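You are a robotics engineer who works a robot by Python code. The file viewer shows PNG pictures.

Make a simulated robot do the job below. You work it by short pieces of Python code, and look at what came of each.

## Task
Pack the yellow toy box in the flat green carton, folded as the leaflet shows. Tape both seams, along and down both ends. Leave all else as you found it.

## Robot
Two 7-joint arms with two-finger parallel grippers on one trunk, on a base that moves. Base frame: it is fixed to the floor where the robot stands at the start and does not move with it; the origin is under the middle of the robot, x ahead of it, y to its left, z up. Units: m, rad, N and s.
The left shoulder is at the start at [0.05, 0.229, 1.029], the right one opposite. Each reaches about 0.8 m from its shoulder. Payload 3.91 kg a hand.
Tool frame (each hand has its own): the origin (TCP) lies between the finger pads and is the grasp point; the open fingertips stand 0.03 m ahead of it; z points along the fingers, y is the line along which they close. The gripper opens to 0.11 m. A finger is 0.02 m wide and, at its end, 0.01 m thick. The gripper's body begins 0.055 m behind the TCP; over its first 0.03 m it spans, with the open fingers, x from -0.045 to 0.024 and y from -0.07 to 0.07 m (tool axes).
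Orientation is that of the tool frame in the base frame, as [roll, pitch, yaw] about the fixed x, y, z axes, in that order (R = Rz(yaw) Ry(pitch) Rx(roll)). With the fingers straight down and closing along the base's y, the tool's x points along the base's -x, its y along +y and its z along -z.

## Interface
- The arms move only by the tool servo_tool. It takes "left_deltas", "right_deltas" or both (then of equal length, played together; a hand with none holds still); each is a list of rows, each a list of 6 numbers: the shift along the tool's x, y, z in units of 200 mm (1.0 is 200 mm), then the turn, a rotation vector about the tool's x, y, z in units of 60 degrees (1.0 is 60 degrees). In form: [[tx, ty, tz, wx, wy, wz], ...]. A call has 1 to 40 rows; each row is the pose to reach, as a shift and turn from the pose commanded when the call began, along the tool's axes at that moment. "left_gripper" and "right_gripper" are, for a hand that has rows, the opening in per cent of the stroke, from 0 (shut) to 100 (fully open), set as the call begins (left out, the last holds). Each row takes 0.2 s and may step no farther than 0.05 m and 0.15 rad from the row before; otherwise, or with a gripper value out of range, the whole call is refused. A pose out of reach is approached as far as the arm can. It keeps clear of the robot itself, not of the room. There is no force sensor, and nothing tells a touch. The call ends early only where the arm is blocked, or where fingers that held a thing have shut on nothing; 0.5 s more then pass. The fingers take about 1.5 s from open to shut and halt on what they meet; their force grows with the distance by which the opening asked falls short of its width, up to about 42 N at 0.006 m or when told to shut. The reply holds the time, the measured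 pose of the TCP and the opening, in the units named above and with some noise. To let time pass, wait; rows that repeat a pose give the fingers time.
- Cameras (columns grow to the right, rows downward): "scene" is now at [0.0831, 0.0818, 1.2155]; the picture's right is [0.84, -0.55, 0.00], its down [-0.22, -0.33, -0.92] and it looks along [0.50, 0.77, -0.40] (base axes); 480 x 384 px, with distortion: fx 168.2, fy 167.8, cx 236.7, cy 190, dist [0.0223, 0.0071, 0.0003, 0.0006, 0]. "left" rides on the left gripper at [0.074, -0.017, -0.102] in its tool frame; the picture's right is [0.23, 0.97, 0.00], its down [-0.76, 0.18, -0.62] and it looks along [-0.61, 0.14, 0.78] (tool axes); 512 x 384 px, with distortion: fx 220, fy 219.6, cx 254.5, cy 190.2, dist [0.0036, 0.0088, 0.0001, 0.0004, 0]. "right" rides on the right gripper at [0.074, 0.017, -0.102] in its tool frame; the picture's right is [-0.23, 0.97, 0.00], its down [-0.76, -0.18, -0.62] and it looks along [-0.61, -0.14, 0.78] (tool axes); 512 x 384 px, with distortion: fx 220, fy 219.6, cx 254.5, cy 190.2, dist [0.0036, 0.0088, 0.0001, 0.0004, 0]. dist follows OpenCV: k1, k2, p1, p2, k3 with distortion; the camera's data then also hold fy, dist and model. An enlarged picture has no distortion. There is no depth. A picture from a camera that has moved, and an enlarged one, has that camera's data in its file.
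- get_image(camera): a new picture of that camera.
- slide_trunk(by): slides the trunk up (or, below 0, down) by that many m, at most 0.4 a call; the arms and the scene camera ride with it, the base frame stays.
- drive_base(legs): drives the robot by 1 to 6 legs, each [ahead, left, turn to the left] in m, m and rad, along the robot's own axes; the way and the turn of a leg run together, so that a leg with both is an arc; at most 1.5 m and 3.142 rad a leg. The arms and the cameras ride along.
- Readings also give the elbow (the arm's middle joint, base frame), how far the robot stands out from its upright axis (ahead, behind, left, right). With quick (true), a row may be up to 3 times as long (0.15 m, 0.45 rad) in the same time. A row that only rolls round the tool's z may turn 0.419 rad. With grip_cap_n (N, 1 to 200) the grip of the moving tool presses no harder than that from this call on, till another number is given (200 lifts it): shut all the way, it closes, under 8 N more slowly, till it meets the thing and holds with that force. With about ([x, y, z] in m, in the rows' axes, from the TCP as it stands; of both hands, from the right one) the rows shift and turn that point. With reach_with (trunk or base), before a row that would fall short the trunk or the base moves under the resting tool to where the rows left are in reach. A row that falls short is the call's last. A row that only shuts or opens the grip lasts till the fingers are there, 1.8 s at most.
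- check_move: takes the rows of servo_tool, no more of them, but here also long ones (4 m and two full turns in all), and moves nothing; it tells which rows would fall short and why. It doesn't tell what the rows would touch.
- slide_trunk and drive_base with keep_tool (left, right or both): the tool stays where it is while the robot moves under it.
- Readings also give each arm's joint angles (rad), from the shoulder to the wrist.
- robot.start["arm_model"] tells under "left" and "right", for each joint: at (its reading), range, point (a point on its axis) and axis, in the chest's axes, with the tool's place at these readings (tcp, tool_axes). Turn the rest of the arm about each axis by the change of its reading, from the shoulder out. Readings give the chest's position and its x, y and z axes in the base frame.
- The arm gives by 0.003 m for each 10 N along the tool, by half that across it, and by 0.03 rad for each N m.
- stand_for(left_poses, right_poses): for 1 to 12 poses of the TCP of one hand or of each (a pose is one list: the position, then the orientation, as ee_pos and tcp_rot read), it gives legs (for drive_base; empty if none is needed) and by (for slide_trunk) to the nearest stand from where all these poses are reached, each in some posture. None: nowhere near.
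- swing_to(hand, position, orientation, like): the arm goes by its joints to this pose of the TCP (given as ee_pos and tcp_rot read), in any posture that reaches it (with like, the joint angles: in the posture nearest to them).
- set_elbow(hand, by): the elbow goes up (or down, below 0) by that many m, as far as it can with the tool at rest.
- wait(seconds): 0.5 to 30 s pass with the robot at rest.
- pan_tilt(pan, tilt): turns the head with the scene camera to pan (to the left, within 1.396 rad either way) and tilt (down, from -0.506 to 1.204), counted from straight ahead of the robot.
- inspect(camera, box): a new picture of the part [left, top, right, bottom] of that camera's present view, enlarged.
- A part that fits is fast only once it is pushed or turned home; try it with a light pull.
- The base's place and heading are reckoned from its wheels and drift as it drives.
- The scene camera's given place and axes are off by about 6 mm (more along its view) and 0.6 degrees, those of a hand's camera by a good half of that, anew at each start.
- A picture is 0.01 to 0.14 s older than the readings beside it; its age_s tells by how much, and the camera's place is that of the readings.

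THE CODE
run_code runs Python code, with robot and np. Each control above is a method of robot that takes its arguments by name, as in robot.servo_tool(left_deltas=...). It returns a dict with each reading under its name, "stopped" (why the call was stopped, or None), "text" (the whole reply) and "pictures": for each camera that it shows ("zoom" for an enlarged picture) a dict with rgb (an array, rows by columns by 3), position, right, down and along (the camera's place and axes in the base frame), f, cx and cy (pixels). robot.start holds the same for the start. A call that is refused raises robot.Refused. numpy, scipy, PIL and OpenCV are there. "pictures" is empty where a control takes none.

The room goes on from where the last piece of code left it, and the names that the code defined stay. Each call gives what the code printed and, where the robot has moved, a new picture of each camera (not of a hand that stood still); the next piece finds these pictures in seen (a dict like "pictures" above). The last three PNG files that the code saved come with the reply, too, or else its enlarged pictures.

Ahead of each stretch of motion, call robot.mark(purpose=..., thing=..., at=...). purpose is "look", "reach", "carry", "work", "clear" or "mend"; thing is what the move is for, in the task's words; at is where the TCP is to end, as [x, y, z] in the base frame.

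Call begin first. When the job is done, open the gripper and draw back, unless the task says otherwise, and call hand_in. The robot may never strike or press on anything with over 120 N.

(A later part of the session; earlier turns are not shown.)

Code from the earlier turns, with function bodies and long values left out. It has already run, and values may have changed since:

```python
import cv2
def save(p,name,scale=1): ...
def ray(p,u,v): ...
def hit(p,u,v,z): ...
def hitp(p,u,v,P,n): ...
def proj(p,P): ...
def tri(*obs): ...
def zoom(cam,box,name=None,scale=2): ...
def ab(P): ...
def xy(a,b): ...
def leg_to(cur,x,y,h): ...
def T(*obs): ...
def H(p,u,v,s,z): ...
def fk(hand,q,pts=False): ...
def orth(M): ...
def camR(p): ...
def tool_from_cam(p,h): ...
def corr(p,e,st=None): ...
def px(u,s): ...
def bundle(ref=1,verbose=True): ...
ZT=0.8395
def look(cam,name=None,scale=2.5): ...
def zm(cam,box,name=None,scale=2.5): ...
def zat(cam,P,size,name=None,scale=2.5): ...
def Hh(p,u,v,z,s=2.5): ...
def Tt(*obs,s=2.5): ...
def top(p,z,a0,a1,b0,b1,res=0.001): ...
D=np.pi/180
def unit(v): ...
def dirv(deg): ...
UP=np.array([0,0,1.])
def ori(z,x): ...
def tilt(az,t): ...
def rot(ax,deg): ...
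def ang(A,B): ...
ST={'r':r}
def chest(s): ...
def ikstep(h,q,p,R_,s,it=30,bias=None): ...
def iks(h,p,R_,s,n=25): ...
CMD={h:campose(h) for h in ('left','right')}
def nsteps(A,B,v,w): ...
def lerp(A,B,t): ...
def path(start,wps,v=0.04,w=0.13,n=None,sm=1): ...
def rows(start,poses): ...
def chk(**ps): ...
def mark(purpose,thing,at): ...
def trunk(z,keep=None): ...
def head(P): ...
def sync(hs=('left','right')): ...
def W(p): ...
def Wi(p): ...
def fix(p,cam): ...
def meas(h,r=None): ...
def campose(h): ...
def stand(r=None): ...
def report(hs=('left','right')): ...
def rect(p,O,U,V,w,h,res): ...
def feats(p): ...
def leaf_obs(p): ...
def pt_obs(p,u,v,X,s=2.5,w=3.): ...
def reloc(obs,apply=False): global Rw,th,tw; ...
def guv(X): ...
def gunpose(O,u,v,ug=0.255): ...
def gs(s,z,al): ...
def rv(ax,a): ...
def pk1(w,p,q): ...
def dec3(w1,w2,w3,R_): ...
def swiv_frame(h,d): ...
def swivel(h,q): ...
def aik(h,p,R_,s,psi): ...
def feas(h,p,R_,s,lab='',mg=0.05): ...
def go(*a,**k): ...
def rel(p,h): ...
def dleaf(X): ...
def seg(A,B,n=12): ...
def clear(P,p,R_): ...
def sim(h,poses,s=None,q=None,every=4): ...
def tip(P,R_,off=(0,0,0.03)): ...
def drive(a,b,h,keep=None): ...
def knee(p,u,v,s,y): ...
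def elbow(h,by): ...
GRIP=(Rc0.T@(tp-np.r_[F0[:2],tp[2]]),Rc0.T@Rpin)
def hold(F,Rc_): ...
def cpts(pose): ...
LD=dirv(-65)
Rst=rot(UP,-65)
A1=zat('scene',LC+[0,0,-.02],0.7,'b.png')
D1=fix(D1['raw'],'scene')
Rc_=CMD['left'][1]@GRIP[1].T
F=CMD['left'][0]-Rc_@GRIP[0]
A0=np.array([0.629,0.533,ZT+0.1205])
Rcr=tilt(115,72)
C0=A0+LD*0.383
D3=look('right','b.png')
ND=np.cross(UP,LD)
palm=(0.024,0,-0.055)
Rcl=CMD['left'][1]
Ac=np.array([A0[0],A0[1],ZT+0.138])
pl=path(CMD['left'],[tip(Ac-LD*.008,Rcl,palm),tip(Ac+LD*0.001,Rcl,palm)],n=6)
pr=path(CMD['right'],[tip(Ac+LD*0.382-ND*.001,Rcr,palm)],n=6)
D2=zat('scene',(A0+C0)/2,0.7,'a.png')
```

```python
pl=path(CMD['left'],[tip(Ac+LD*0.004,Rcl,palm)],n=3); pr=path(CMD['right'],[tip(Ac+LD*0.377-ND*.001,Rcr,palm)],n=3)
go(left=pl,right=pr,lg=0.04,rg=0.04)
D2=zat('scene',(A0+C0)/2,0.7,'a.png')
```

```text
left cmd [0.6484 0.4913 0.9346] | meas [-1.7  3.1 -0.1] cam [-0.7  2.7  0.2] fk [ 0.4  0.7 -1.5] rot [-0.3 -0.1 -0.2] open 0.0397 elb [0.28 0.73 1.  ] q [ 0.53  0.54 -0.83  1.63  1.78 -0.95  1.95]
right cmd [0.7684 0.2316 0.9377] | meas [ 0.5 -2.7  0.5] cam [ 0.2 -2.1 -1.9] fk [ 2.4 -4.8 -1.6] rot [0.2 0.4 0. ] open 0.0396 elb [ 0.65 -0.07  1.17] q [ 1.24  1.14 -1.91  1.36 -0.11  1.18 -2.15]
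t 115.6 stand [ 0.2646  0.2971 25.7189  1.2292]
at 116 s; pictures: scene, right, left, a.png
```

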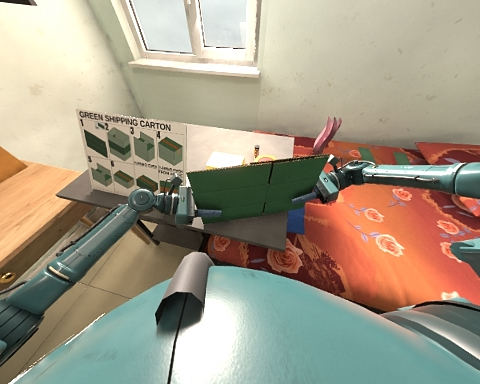

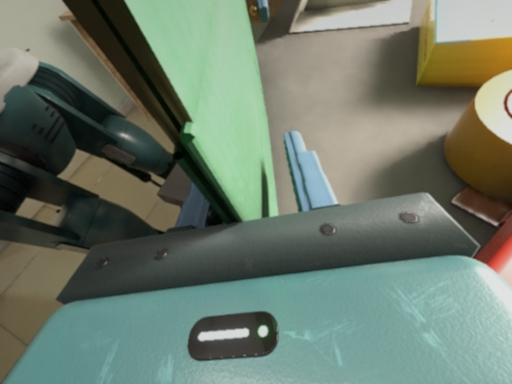

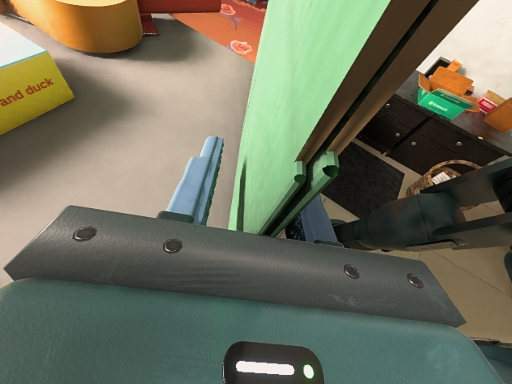

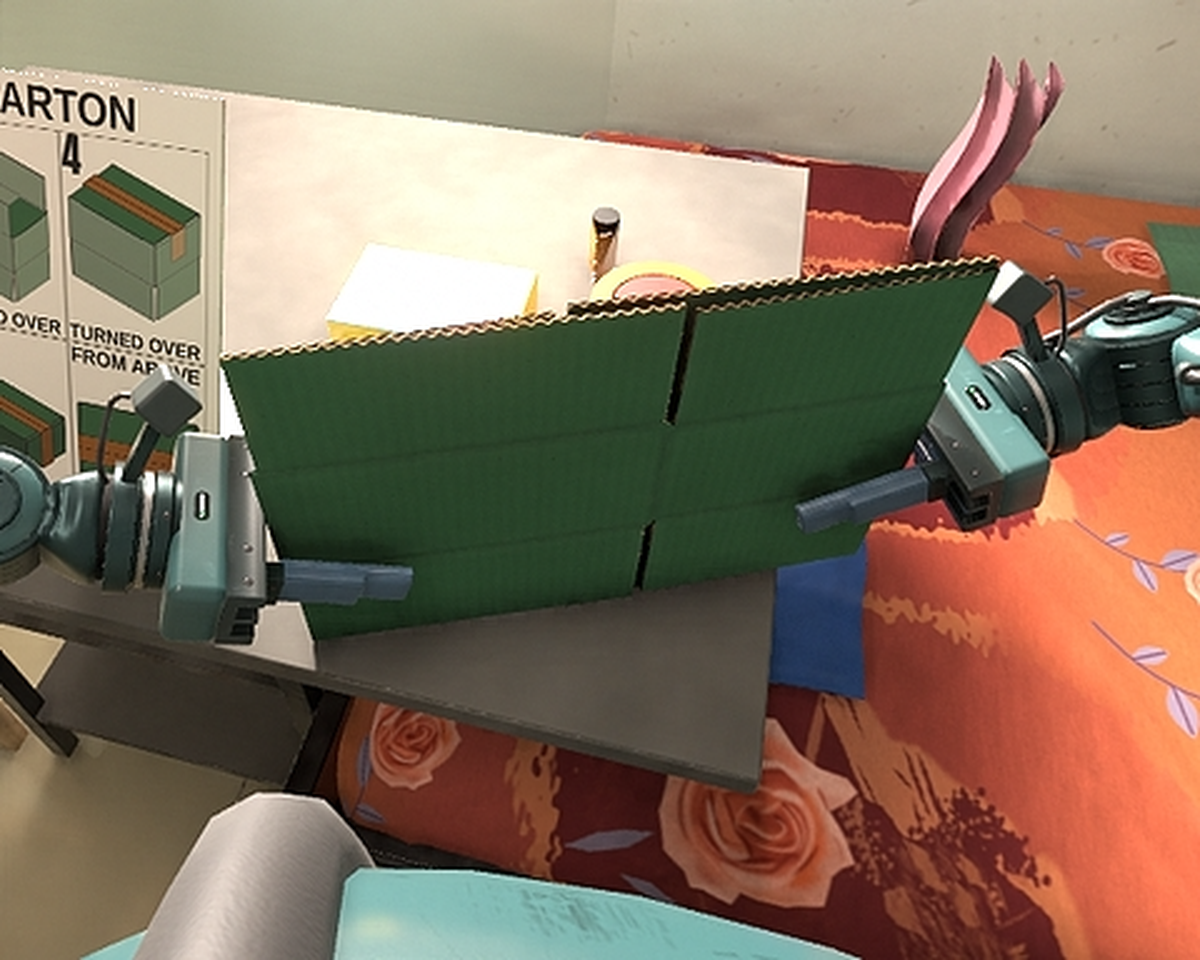

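```python
pl=path(CMD['left'],[tip(Ac+LD*0.009,Rcl,palm)],n=4); pr=path(CMD['right'],[tip(Ac+LD*0.370-ND*.001,Rcr,palm)],n=4)
go(left=pl,right=pr,lg=0.075,rg=0.075)
D2=zat('scene',(A0+C0)/2,0.7,'a.png')
```

```text
left cmd [0.6506 0.4868 0.9346] | meas [-1.4  8.3 -0. ] cam [-1.3  6.1 -1.6] fk [-0.1  6.1 -0.7] rot [-0.5 -0.3  0. ] open 0.075 elb [0.28 0.73 1.  ] q [ 0.53  0.54 -0.83  1.63  1.78 -0.94  1.94]
right cmd [0.7655 0.2379 0.9377] | meas [ 2.5 -7.6 -0.4] cam [ 1.9 -6.4 -0.1] fk [ 4.6 -9.8 -1.6] rot [ 0.7  0.4 -0.5] open 0.0748 elb [ 0.65 -0.07  1.18] q [ 1.23  1.14 -1.9   1.36 -0.1   1.18 -2.16]
t 116.6 stand [ 0.2646  0.2971 25.7189  1.2292]
at 117 s; pictures: scene, right, left, a.png
```

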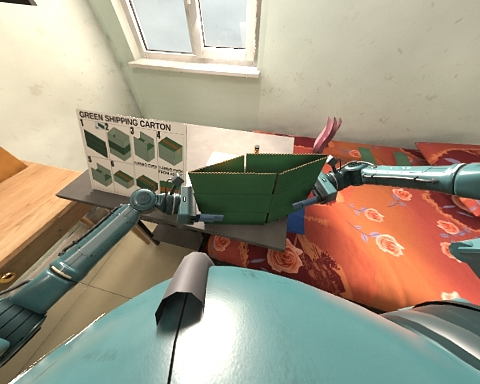

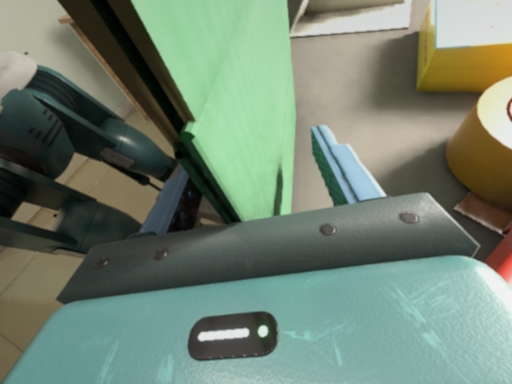

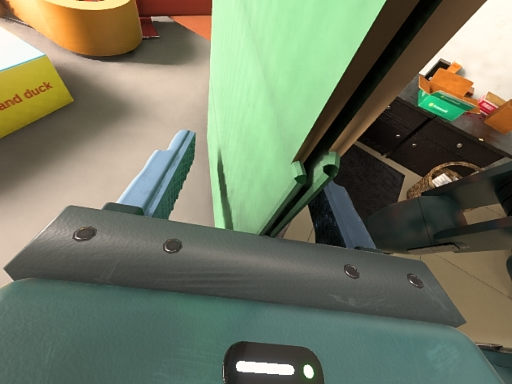

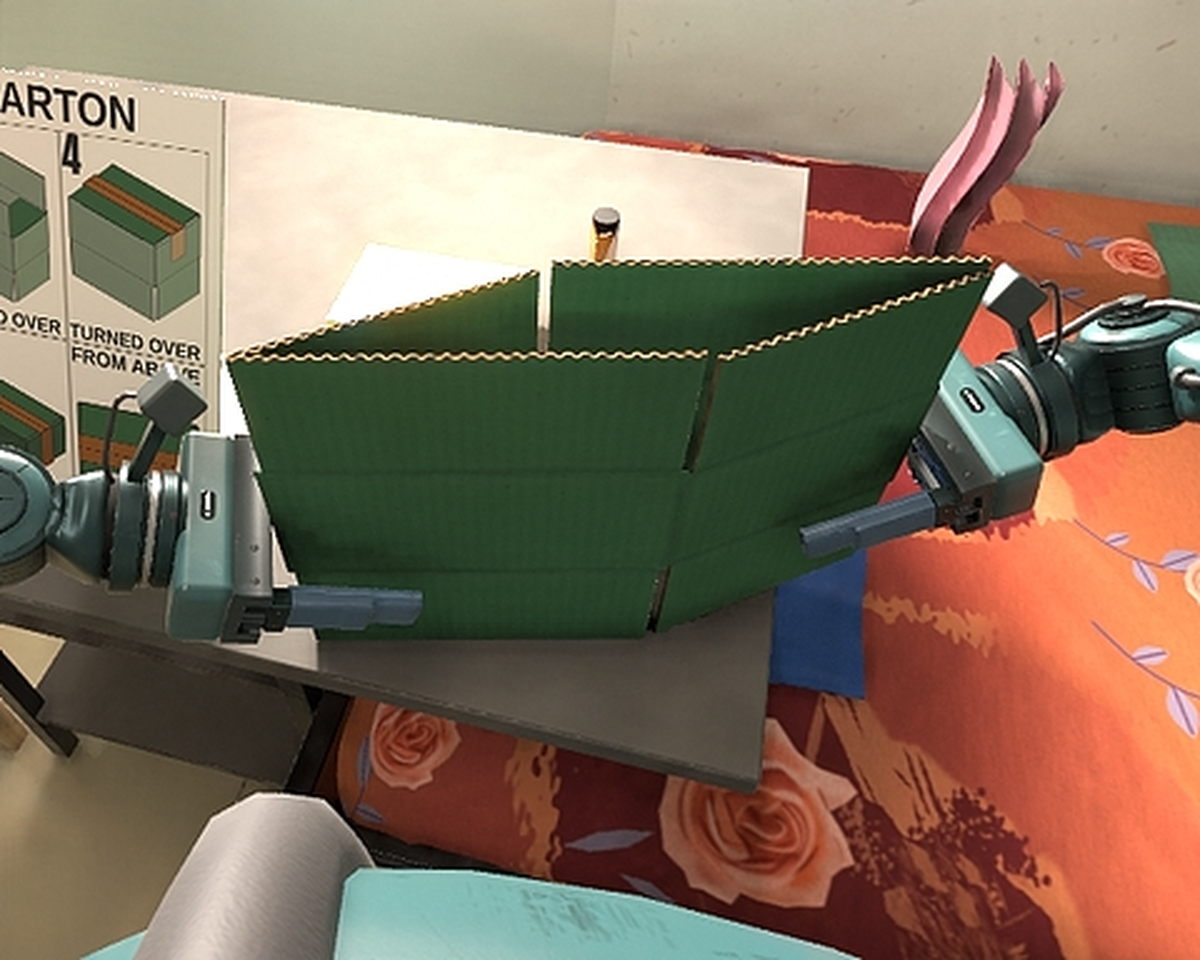

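```python
Ar=Ac+[0.015,-0.004,0]
def cage(d,azm,yaw):
    return tip(Ar,rot(UP,azm+65+yaw)@Rcl,palm),tip(Ar+dirv(azm)*d,rot(UP,azm+65+yaw)@Rcr,palm)
l_,r_=cage(0.326,-60,5.5)
mark('work','flat green carton',r_[0])
go(left=path(CMD['left'],[l_],n=10),right=path(CMD['right'],[r_],n=10),lg=0.11,rg=0.11)
D2=zat('scene',(A0+C0)/2,0.7,'a.png')
```

```text
left cmd [0.6684 0.4948 0.9346] | meas [-0.2  1.4  0.4] cam [-0.7 -0.4 -0.1] fk [ 1.2 -1.5 -0.6] rot [-0.1 -0.1 -0.3] open 0.1098 elb [0.27 0.72 1.  ] q [ 0.52  0.55 -0.86  1.68  1.65 -0.75  2.12]
right cmd [0.7809 0.2832 0.9377] | meas [-0.1 -0.6 -0.9] cam [-1.  -0.5 -1.5] fk [ 2.  -3.1 -1.9] rot [ 0.1  0.3 -0. ] open 0.1095 elb [ 0.68 -0.01  1.16] q [ 1.26  0.91 -1.89  1.14 -0.17  1.34 -2.12]
t 119.6 stand [ 0.2646  0.2971 25.7189  1.2302]
at 120 s; pictures: scene, right, left, a.png
```

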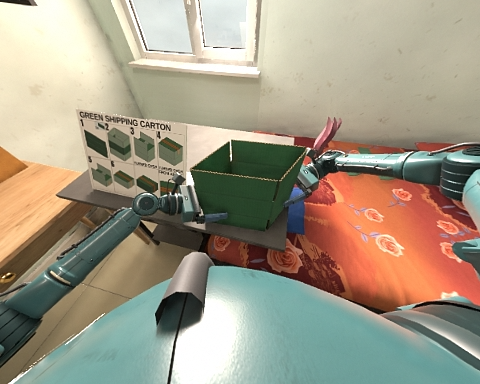

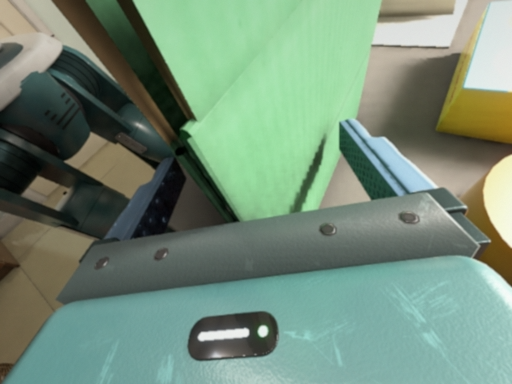

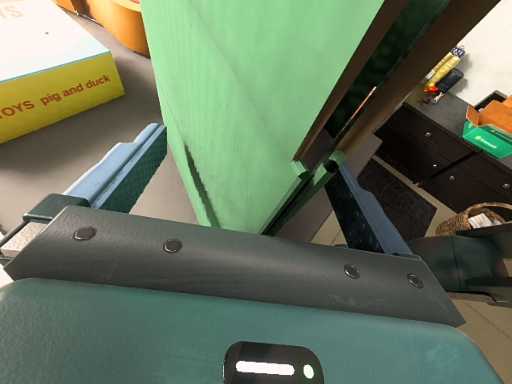

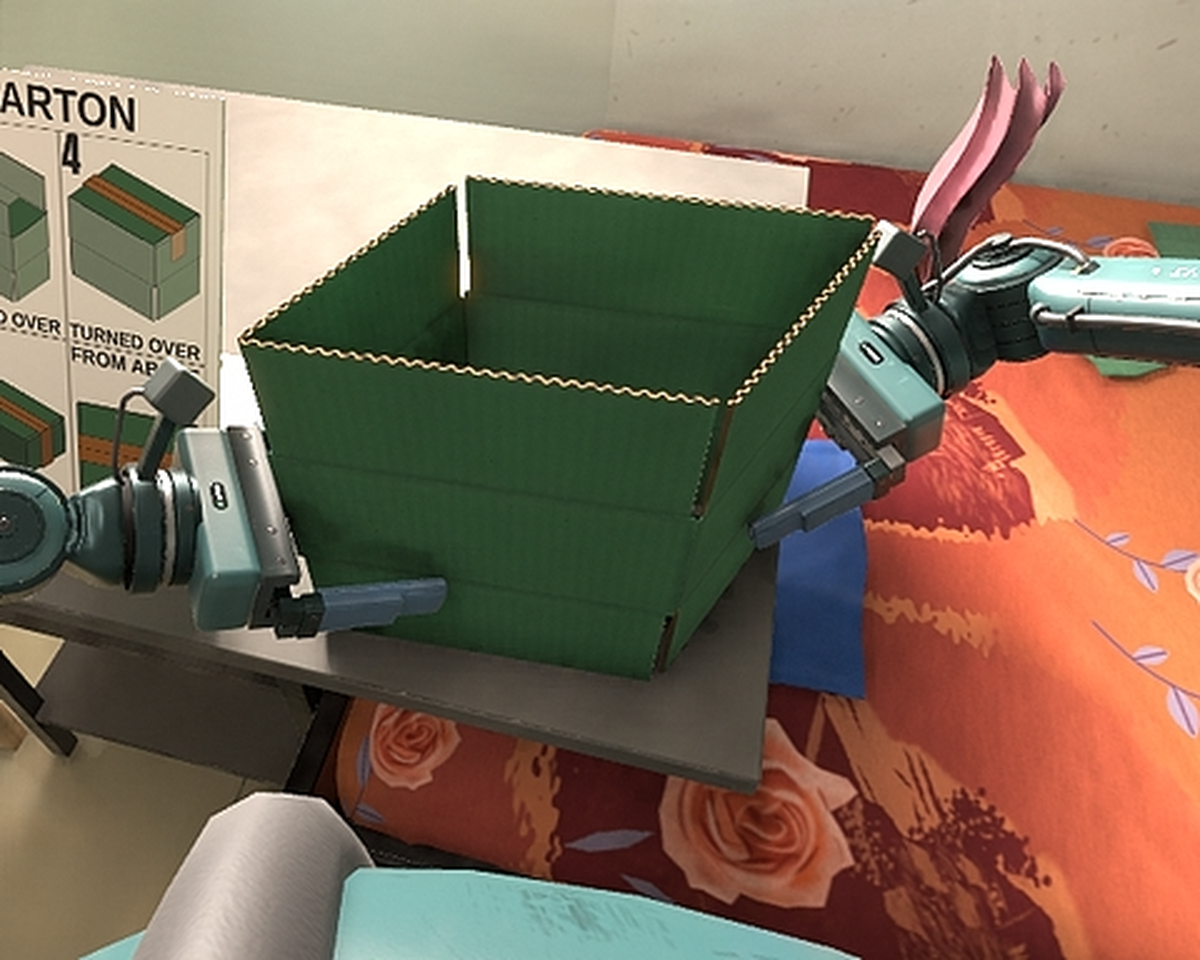

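```python
def azm(v): return np.arctan2(v[1],v[0])/D
def quad(p,pts,zl=ZT+0.2455,zs=ZT+0.2425):
    "near long (l,r), far long (l,r), left short (n,f), right short (n,f)"
    X=[Hh(p,u,v,zl if i<4 else zs) for i,(u,v) in enumerate(pts)]
    for i in range(0,len(X),2): print(X[i],X[i+1],'len %.4f az %.1f'%(np.linalg.norm(X[i+1]-X[i]),azm(X[i+1]-X[i])))
    return X
quad(D2,[(242,341),(720,404),(467,179),(877,219),(245,333),(456,187),(731,405),(881,228)])
print(Hh(D2,652,681,ZT))
dd=dirv(-60)
mark('clear','flat green carton',CMD['right'][0]+dd*0.08)
go(left=path(CMD['left'],[(CMD['left'][0]-dd*0.035,CMD['left'][1])],n=4),right=path(CMD['right'],[(CMD['right'][0]+dd*0.035,CMD['right'][1])],n=4))
D2=zat('scene',(A0+C0)/2,0.7,'a.png')
```

```text
[0.6504 0.5307 1.085 ] [0.6641 0.31   1.085 ] len 0.2211 az -86.4
[0.8038 0.4647 1.085 ] [0.8198 0.2435 1.085 ] len 0.2218 az -85.9
[0.6588 0.5337 1.082 ] [0.7992 0.4699 1.082 ] len 0.1542 az -24.4
[0.6677 0.3051 1.082 ] [0.8166 0.2405 1.082 ] len 0.1623 az -23.4
[0.655  0.3093 0.8395]
left cmd [0.6509 0.5251 0.9346] | meas [-1.1 -0.6  1.3] cam [-0.2 -0.4  0.8] fk [ 1.3 -2.4 -0.8] rot [ 0.1  0.  -0.2] open 0.1098 elb [0.26 0.74 1.01] q [ 0.48  0.62 -0.81  1.7   1.72 -0.79  2.06]
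right cmd [0.7984 0.2529 0.9377] | meas [ 0.5 -0.1 -0.4] cam [-0.  -0.2 -0. ] fk [ 2.2 -1.7 -1.6] rot [-0.1  0.2  0.1] open 0.1095 elb [ 0.68 -0.02  1.16] q [ 1.24  0.91 -1.87  1.03 -0.18  1.44 -2.14]
t 120.8 stand [ 0.2645  0.297  25.7189  1.2302]
at 121 s; pictures: scene, right, left, a.png
```

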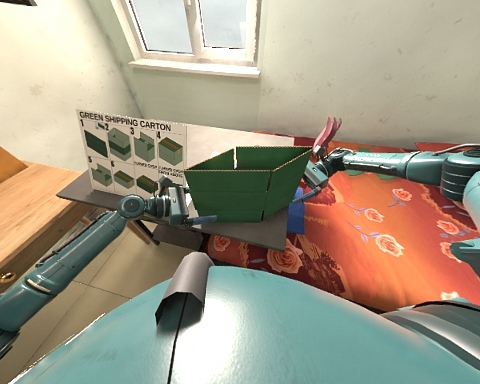

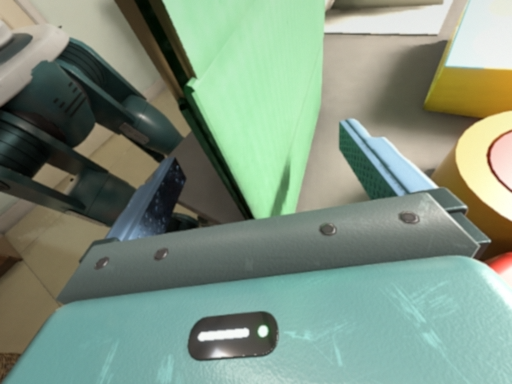

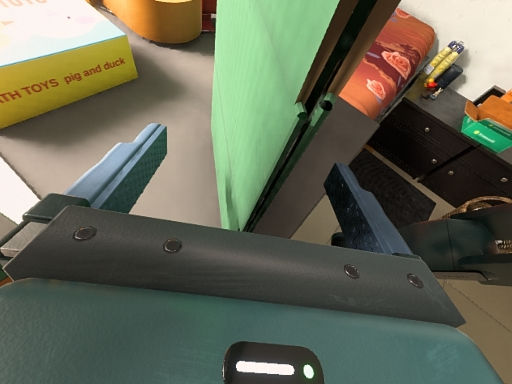

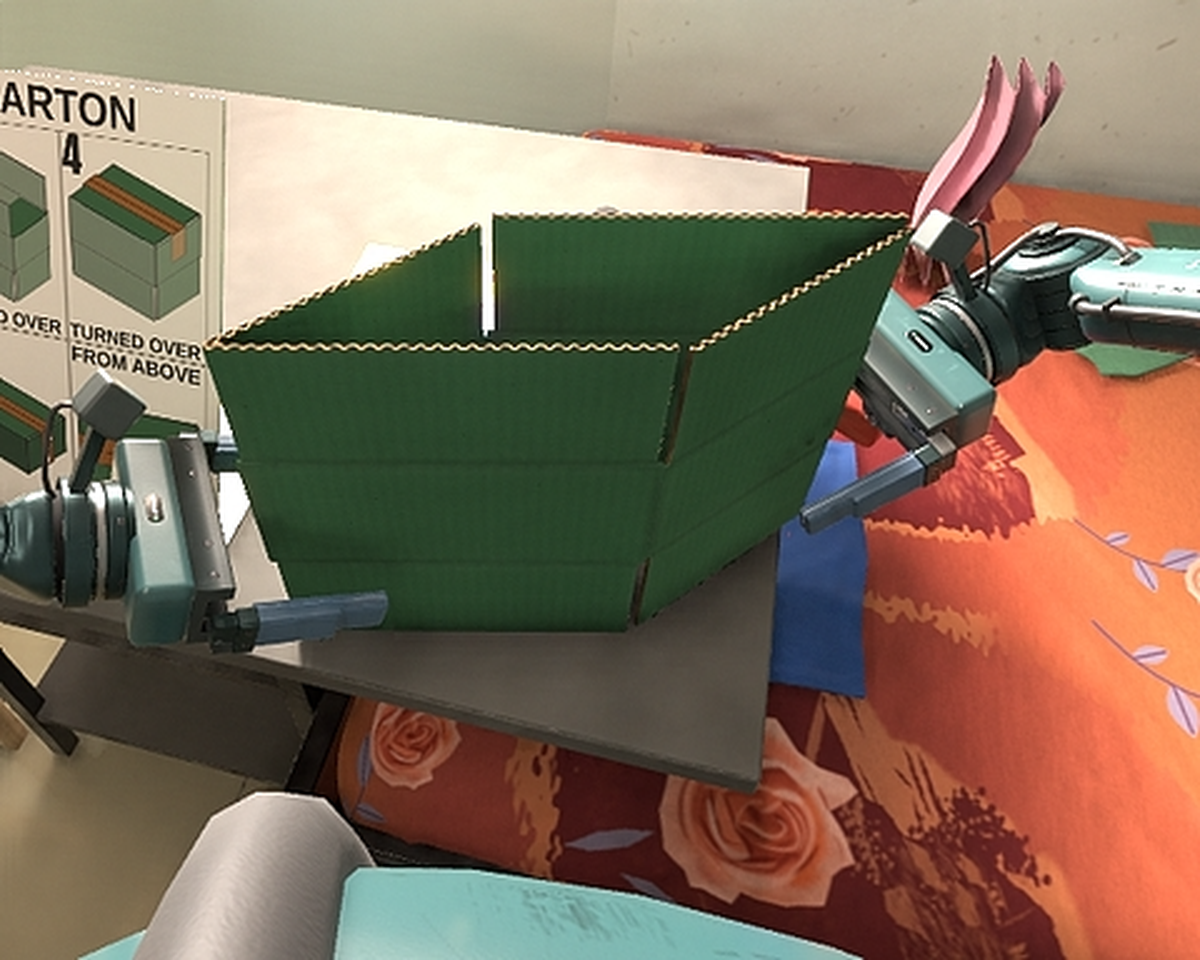

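```python
D3=zat('scene',[0.73,0.39,1.0],0.5,'a.png')
print('A top',Tt((D2,237,463),(seenL:=look('left'),329*2.5,96*2.5)))
for zl in (ZT+0.2455,ZT+0.249):
    X=quad(D2,[(206,345),(679,349),(493,215),(909,217),(212,339),(481,225),(692,349),(913,229)],zl,zl-.003)
print(Hh(D2,626,631,ZT),Hh(D2,400,630,ZT))
```

```text
A top (array([0.6336, 0.5426, 1.0137]), 0.0016)
[0.6436 0.5461 1.085 ] [0.6944 0.332  1.085 ] len 0.2201 az -76.6
[0.7743 0.4421 1.085 ] [0.8255 0.2272 1.085 ] len 0.2209 az -76.6
[0.6508 0.5474 1.082 ] [0.7682 0.4471 1.082 ] len 0.1544 az -40.5
[0.6992 0.3261 1.082 ] [0.8196 0.2243 1.082 ] len 0.1577 az -40.2
[0.6403 0.5436 1.0885] [0.6906 0.332  1.0885] len 0.2175 az -76.6
[0.7695 0.4408 1.0885] [0.8201 0.2284 1.0885] len 0.2183 az -76.6
[0.6475 0.5449 1.0855] [0.7635 0.4458 1.0855] len 0.1526 az -40.5
[0.6953 0.3262 1.0855] [0.8143 0.2256 1.0855] len 0.1558 az -40.2
[0.6858 0.3314 0.8395] [0.6495 0.4761 0.8395]
at 121 s; pictures: a.png
```

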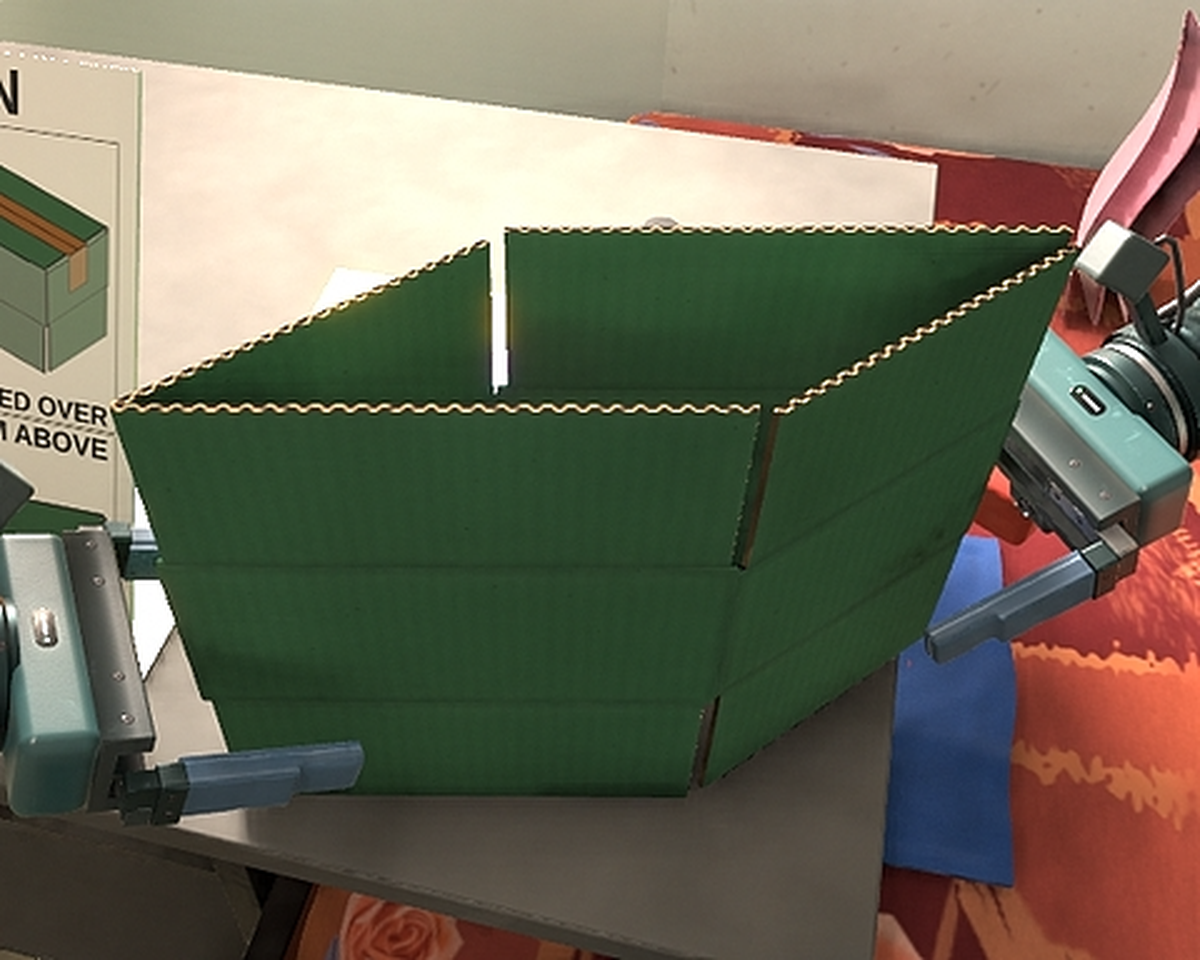

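```python
P0=Hh(D3,687,797,ZT); e1=dirv(-76.5); n1=np.cross(UP,e1)
for n,(u,v) in dict(TL=(112,410),TR=(759,411),wTL=(159,563),wTR=(745,570),wBL=(203,698),wBR=(719,699),fTR=(736,563),fBR=(700,708)).items():
    X=hitp(D3,px(u,2.5),px(v,2.5),P0,n1); print(n,round((X-P0)@e1,4),round(X[2]-ZT,4))
X=quad(D3,[(112,407),(759,408),(505,231),(1072,230),(120,399),(489,241),(777,410),(1075,247)],ZT+.251,ZT+.248)
print(np.mean(X,0))
```

```text
TL -0.2153 0.2527
TR -0.0008 0.2543
wTL -0.2176 0.1731
wTR 0.0054 0.1723
wBL -0.219 0.0809
wBR 0.0056 0.0849
fTR 0.0015 0.1764
fBR -0.0018 0.0777
[0.6375 0.5427 1.0905] [0.6897 0.3324 1.0905] len 0.2167 az -76.1
[0.7649 0.44   1.0905] [0.8175 0.2295 1.0905] len 0.2169 az -76.0
[0.6446 0.5441 1.0875] [0.7613 0.4454 1.0875] len 0.1528 az -40.2
[0.6935 0.3264 1.0875] [0.8111 0.2276 1.0875] len 0.1536 az -40.0
[0.7275 0.386  1.089 ]
at 121 s; pictures: none, as the robot has not moved
```

```python
CL,CW,FLP=0.2228,0.163,0.079
def panels(c,azl,phi=90,zb=ZT+0.080,zt=ZT+0.172,top=(0,0,0,0),bot=(0,0,0,0)):
    "near, right, far, left walls with their flaps; azl points to the right end"
    l=dirv(azl)*CL; w=dirv(azl+phi)*CW; c=np.array([c[0],c[1],0]); K=[c-l/2-w/2,c+l/2-w/2,c+l/2+w/2,c-l/2+w/2]; out=[]
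    for i in range(4):
        a,b=K[i],K[(i+1)%4]; t=unit(b-a); n=np.cross(UP,t); dz=0.003*(i%2); m=t*(0.005 if i%2 else 0.003)
        out.append([a+UP*zb,b+UP*zb,b+UP*zt,a+UP*zt])
        for fl,z,sg in ((top,zt-dz,1),(bot,zb+dz,-1)):
            if fl is None: continue
            d=(n*np.sin(fl[i]*D)+sg*UP*np.cos(fl[i]*D))*FLP; out.append([a+m+UP*z,b-m+UP*z,b-m+UP*z+d,a+m+UP*z+d])
    return np.array(out)
def cloud(Pn,st=0.006):
    return np.vstack([(q[0]+np.linspace(0,1,int(np.linalg.norm(q[1]-q[0])/st)+2)[:,None,None]*(q[1]-q[0])+np.linspace(0,1,int(np.linalg.norm(q[3]-q[0])/st)+2)[None,:,None]*(q[3]-q[0])).reshape(-1,3) for q in Pn])
def hboxes(h,g):
    y=-.017 if h=='left' else .017
    return {'f+':([-.01,g/2,0.0],[.01,g/2+.01,.03]),'f-':([-.01,-g/2-.01,0.0],[.01,-g/2,.03]),'F+':([-.011,g/2,-.055],[.011,g/2+.015,0.003]),'F-':([-.011,-g/2-.015,-.055],[.011,-g/2,0.003]),
      'body':([-.025,-.06,-.108],[.025,.06,-.055]),'side':([-.047,-.022,-.125],[-.02,.022,-.078]),'wrist':([-.036,-.036,-.225],[.036,.036,-.1]),'cam':([.055,y-.024,-.135],[.104,y+.024,-.088])}
def hcloud(h,g,pose):
    out=[]
    for lo,hi in hboxes(h,g).values(): out.append(np.stack(np.meshgrid(*[np.linspace(a,b,int((b-a)/.012)+2) for a,b in zip(lo,hi)]),-1).reshape(-1,3))
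    return np.vstack(out)@pose[1].T+pose[0]
def hdist(h,g,pose,X):
    Y=(X-pose[0])@pose[1]; o={}
    for k,(lo,hi) in hboxes(h,g).items():
        d=np.maximum(np.array(lo)-Y,Y-np.array(hi)); o[k]=float((np.linalg.norm(np.maximum(d,0),axis=1)+np.minimum(d.max(1),0)).min())
    return o
def hmin(h,g,poses,X,lab=''):
    ds=[hdist(h,g,p,X(i) if callable(X) else X) for i,p in enumerate(poses)]
    print(lab,h,{k:(round(min(d[k] for d in ds)*1e3),int(np.argmin([d[k] for d in ds]))) for k in ds[0]})
def hands(pl,pr,gl,gr): hmin('left',gl,pl,lambda i:hcloud('right',gr,pr[min(i,len(pr)-1)]),'hand-hand')
def draw(p,polys,name,s=2.5,col=(255,0,255)):
    im=cv2.resize(p['rgb'],None,fx=s,fy=s,interpolation=cv2.INTER_CUBIC)
    for q in polys:
        q=np.array(q); pts=np.vstack([seg(a,b,6) for a,b in zip(q,np.roll(q,-1,0))]); pts=pts[(pts-p['position'])@p['along']>.01]
        if len(pts)>1: cv2.polylines(im,[np.clip(((proj(p,pts)+.5)*s-.5),-5000,5000).round().astype(np.int32)],False,col,1,cv2.LINE_AA)
    save(im,name)
cc=np.array([0.7275,0.386,0]); Pn=panels(cc,-76.1,36); draw(D3,Pn,'a.png'); CLD=cloud(Pn)
def pinches(c,azs,phi,z,xr=180):
    l=dirv(azs-phi)*CL/2; c=np.array([c[0],c[1],z]); return (c-l,ori(-UP,dirv(azs))),(c+l,ori(-UP,dirv(azs+xr)))
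zp=ZT+0.236; l_,r_=pinches(cc,-40.1,36,zp+0.065)
pl=path(CMD['left'],[(CMD['left'][0]-dd*.025+UP*.04,CMD['left'][1]),(CMD['left'][0]-dd*.02+UP*.20,tilt(-52,40)),l_],n=14)
pr=path(CMD['right'],[(CMD['right'][0]+dd*.025+UP*.04,CMD['right'][1]),(CMD['right'][0]+dd*.02+UP*.20,tilt(128,40)),r_],n=14)
hmin('left',.11,pl,CLD);hmin('right',.11,pr,CLD);hands(pl,pr,.11,.11)
cf=np.array([0.735,0.385,0]); sh=[pinches(cc+(cf-cc)*t,-40.1+65*t,36+84*t,zp+.003) for t in np.linspace(0,1,15)]
hands([x[0] for x in sh],[x[1] for x in sh],0,0)
sim('left',pl+[x[0] for x in sh]);sim('right',pr+[x[1] for x in sh]);
```

```text
left {'f+': (20, 12), 'f-': (42, 0), 'F+': (46, 0), 'F-': (48, 0), 'body': (31, 0), 'side': (69, 0), 'wrist': (71, 0), 'cam': (33, 0)}
 right {'f+': (20, 13), 'f-': (41, 0), 'F+': (42, 0), 'F-': (47, 0), 'body': (26, 0), 'side': (62, 0), 'wrist': (67, 2), 'cam': (34, 0)}
hand-hand left {'f+': (113, 13), 'f-': (182, 13), 'F+': (76, 13), 'F-': (162, 13), 'body': (59, 13), 'side': (118, 13), 'wrist': (67, 13), 'cam': (80, 12)}
hand-hand left {'f+': (136, 0), 'f-': (142, 0), 'F+': (105, 0), 'F-': (116, 0), 'body': (59, 0), 'side': (118, 14), 'wrist': (67, 0), 'cam': (82, 0)}
0 [0.644 0.537 0.961] q [ 0.51  0.69 -0.79  1.78  1.73 -0.81  2.13] psi 57 elb [0.25 0.75 1.02] wr [0.54 0.68 1.03] 
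4 [0.64  0.544 1.081] q [ 0.94  0.74 -0.87  1.98  1.53 -1.14  2.77] psi 61 elb [0.3  0.79 1.1 ] wr [0.55 0.66 1.21] 
8 [0.66  0.527 1.136] q [ 1.02  0.23 -0.57  1.82  1.17 -1.96  2.98] psi 35 elb [0.43 0.7  1.08] wr [0.6  0.59 1.31] 
9 [0.668 0.521 1.137] q [ 1.08  0.19 -0.63  1.74  1.14 -2.01  3.  ] psi 37 elb [0.44 0.69 1.1 ] wr [0.62 0.58 1.31] SHORT 0.005
10 [0.676 0.514 1.138] q [ 1.16  0.17 -0.72  1.63  1.15 -2.01  3.  ] psi 42 elb [0.45 0.69 1.12] wr [0.65 0.56 1.32] SHORT 0.016
11 [0.684 0.507 1.139] q [ 1.26  0.14 -0.82  1.5   1.18 -2.01  3.  ] psi 47 elb [0.47 0.68 1.15] wr [0.67 0.55 1.32] SHORT 0.025
left leaflet clearance [0.258 0.153 0.065] [9 0 0]
0 [0.806 0.24  0.965] q [ 1.31  0.97 -1.88  1.1  -0.2   1.45 -2.09] psi 112 elb [ 0.68 -0.03  1.18] wr [0.91 0.09 1.03] 
4 [0.809 0.234 1.081] q [ 1.75  1.11 -1.93  1.41 -0.55  1.4  -1.67] psi 102 elb [ 0.66 -0.06  1.25] wr [0.9  0.12 1.2 ] 
8 [0.793 0.248 1.139] q [ 2.03  1.06 -1.96  1.6  -0.87  1.46 -1.37] psi 98 elb [ 0.66 -0.06  1.3 ] wr [0.85 0.18 1.31] 
12 [0.762 0.272 1.14 ] q [ 2.16  0.91 -2.01  1.82 -1.14  1.48 -1.15] psi 104 elb [ 0.67 -0.02  1.34] wr [0.77 0.26 1.33] 
16 [0.75  0.277 1.078] q [ 2.07  0.88 -2.07  1.93 -1.31  1.37 -1.21] psi 108 elb [ 0.68 -0.01  1.32] wr [0.75 0.28 1.27] 
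20 [0.742 0.275 1.078] q [ 2.06  0.9  -2.05  1.96 -1.32  1.38 -1.51] psi 107 elb [ 0.68 -0.01  1.32] wr [0.74 0.27 1.27] 
24 [0.733 0.274 1.078] q [ 2.05  0.91 -2.03  1.99 -1.33  1.39 -1.81] psi 106 elb [ 0.68 -0.02  1.32] wr [0.73 0.27 1.27] 
28 [0.725 0.274 1.078] q [ 2.04  0.92 -2.01  2.02 -1.34  1.4  -2.1 ] psi 105 elb [ 0.68 -0.02  1.31] wr [0.73 0.27 1.27] 
right leaflet clearance [0.575 0.33  0.272] [ 0 14 17]
at 121 s; pictures: a.png
```

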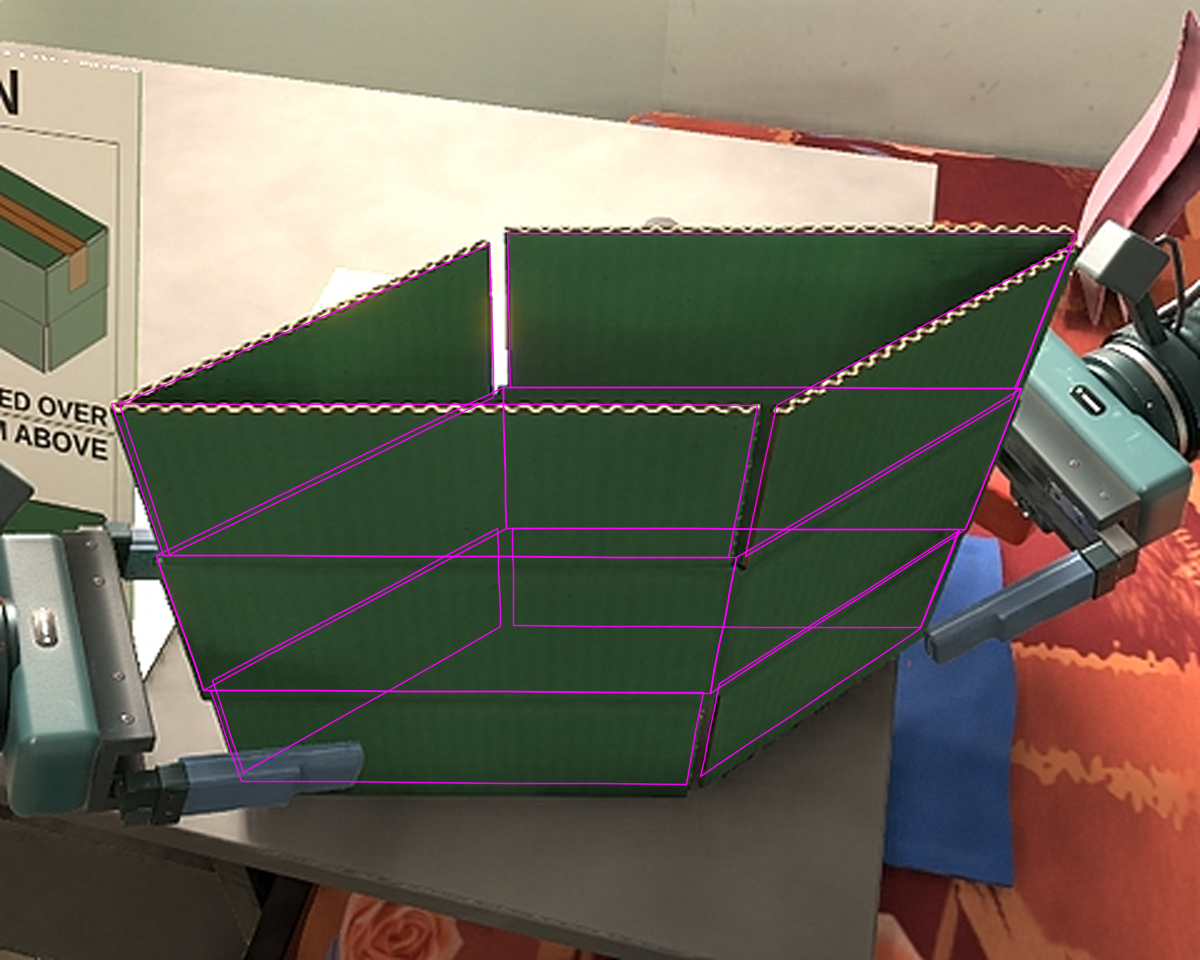

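```python
def pinches(c,azs,phi,z):
    l=dirv(azs-phi)*CL/2; c=np.array([c[0],c[1],z]); R_=ori(-UP,dirv(azs+180)); return (c-l,R_),(c+l,R_)
cc=np.array([0.726,0.3855,0]); l_,r_=pinches(cc,-40.1,36,zp+0.065)
mark('reach','short flaps of the carton',l_[0]-UP*.065)
trunk(1.275); elbow('left',0.14)
pl=path(CMD['left'],[(CMD['left'][0]-dd*.015+UP*.04,CMD['left'][1]),(CMD['left'][0]-dd*.02+UP*.17,tilt(-52,45)@rot(UP,25)),((CMD['left'][0]+l_[0])/2+UP*.095,tilt(-52,20)@rot(UP,110)),l_],n=26)
pr=path(CMD['right'],[(CMD['right'][0]+dd*.015+UP*.04,CMD['right'][1]),(CMD['right'][0]+dd*.02+UP*.16,tilt(128,40)),r_],n=26)
hmin('left',.11,pl,CLD);hmin('left',.05,pl,CLD);hmin('right',.05,pr,CLD);hands(pl,pr,.11,.11)
sh=[pinches(cc+(cf-cc)*t,-40.1+65*t,36+84*t,zp+.003) for t in np.linspace(0,1,15)]
print(max(ang(a[1],b[1]) for a,b in zip(pl,pl[1:])))
sim('left',pl+[x[0] for x in sh]);
```

```text
trunk None {} [ 0.2646  0.2971 25.7189  1.2771]
elbow None [] psi 95 [ 1.15  0.78 -1.74  1.7   2.74 -0.34  1.44]
 left {'f+': (9, 12), 'f-': (20, 25), 'F+': (36, 12), 'F-': (44, 2), 'body': (29, 0), 'side': (66, 0), 'wrist': (66, 0), 'cam': (47, 0)}
 left {'f+': (8, 0), 'f-': (11, 2), 'F+': (17, 0), 'F-': (16, 2), 'body': (29, 0), 'side': (66, 0), 'wrist': (66, 0), 'cam': (47, 0)}
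 right {'f+': (3, 0), 'f-': (9, 0), 'F+': (12, 0), 'F-': (15, 0), 'body': (20, 0), 'side': (53, 0), 'wrist': (59, 0), 'cam': (36, 0)}
hand-hand left {'f+': (182, 25), 'f-': (113, 25), 'F+': (162, 25), 'F-': (76, 25), 'body': (59, 25), 'side': (74, 25), 'wrist': (67, 25), 'cam': (140, 25)}
0.12739811268067172
0 [0.646 0.534 1.015] q [ 1.28  0.84 -1.81  1.79  2.72 -0.34  1.52] psi 98 elb [0.31 0.81 1.21] wr [0.55 0.68 1.09] 
4 [0.642 0.54  1.13 ] q [ 2.07  0.72 -2.26  1.97  2.48 -0.39  1.91] psi 118 elb [0.32 0.8  1.38] wr [0.56 0.65 1.26] 
8 [0.651 0.532 1.151] q [ 2.11  0.62 -2.18  1.87  2.37 -0.62  1.66] psi 119 elb [0.34 0.78 1.4 ] wr [0.59 0.63 1.3 ] 
12 [0.662 0.521 1.153] q [ 2.08  0.52 -2.1   1.77  2.27 -0.8   1.33] psi 118 elb [0.37 0.76 1.4 ] wr [0.62 0.6  1.32] 
16 [0.674 0.511 1.155] q [ 2.08  0.41 -2.05  1.71  2.15 -0.92  1.  ] psi 120 elb [0.4  0.73 1.41] wr [0.63 0.57 1.33] 
20 [0.685 0.503 1.149] q [ 2.02  0.29 -1.99  1.57  2.12 -1.12  0.54] psi 118 elb [0.43 0.71 1.4 ] wr [0.67 0.54 1.33] 
24 [0.696 0.495 1.142] q [ 1.98  0.15 -1.96  1.42  2.06 -1.3   0.1 ] psi 119 elb [0.46 0.68 1.39] wr [0.69 0.5  1.33] 
28 [0.706 0.495 1.078] q [ 1.88  0.09 -2.04  1.38  1.99 -1.22  0.16] psi 121 elb [0.48 0.66 1.36] wr [0.71 0.49 1.27] 
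32 [0.719 0.496 1.078] q [ 1.89  0.05 -2.07  1.3   2.03 -1.22  0.43] psi 123 elb [0.48 0.65 1.36] wr [0.72 0.5  1.27] 
36 [0.732 0.497 1.078] q [ 1.89  0.01 -2.1   1.22  2.08 -1.22  0.7 ] psi 125 elb [0.49 0.64 1.36] wr [0.73 0.5  1.27] 
40 [0.745 0.496 1.078] q [ 1.88 -0.04 -2.14  1.14  2.13 -1.22  0.97] psi 127 elb [0.49 0.63 1.36] wr [0.74 0.5  1.27] 
left leaflet clearance [0.349 0.164 0.089] [40 40  0]
at 124 s; pictures: scene, right, left
```

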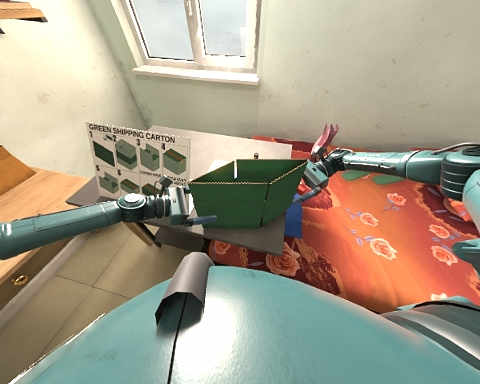

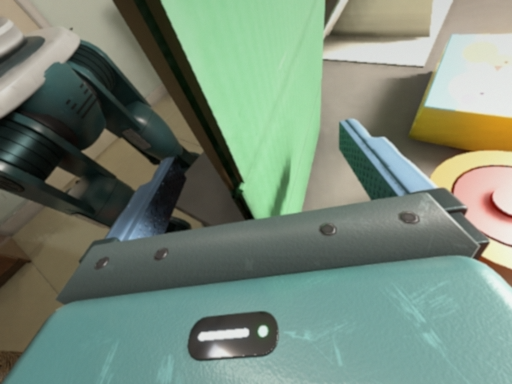

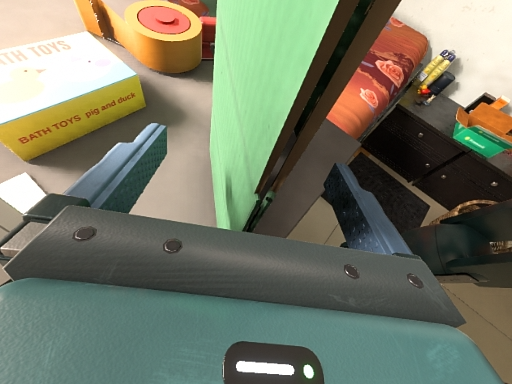

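```python
go(left=pl,right=pr,lg=0.04,rg=0.04)
E1=look('left','a.png');E2=look('right','b.png');E3=zat('scene',[0.73,0.39,1.03],0.5,'c.png')
```

```text
left cmd [0.6992 0.4936 1.1405] | meas [-1.   0.1  2.2] cam [-0.4  0.8  0.4] fk [ 0.8 -1.2  1.7] rot [0.  0.2 0. ] open 0.0404 elb [0.46 0.68 1.37] q [ 1.9   0.14 -1.86  1.39  1.94 -1.41  0.02]
right cmd [0.7528 0.2774 1.1405] | meas [ 0.5 -0.9 -0.6] cam [-1.2 -2.1  1.6] fk [ 1.2 -2.6  1.4] rot [-0.1 -0.2 -0.3] open 0.0388 elb [ 0.67 -0.01  1.38] q [ 2.14  0.87 -2.11  1.91 -1.26  1.38 -1.08]
t 129.6 stand [ 0.2646  0.2971 25.7189  1.2767]
at 130 s; pictures: scene, right, left, a.png, b.png, c.png
```

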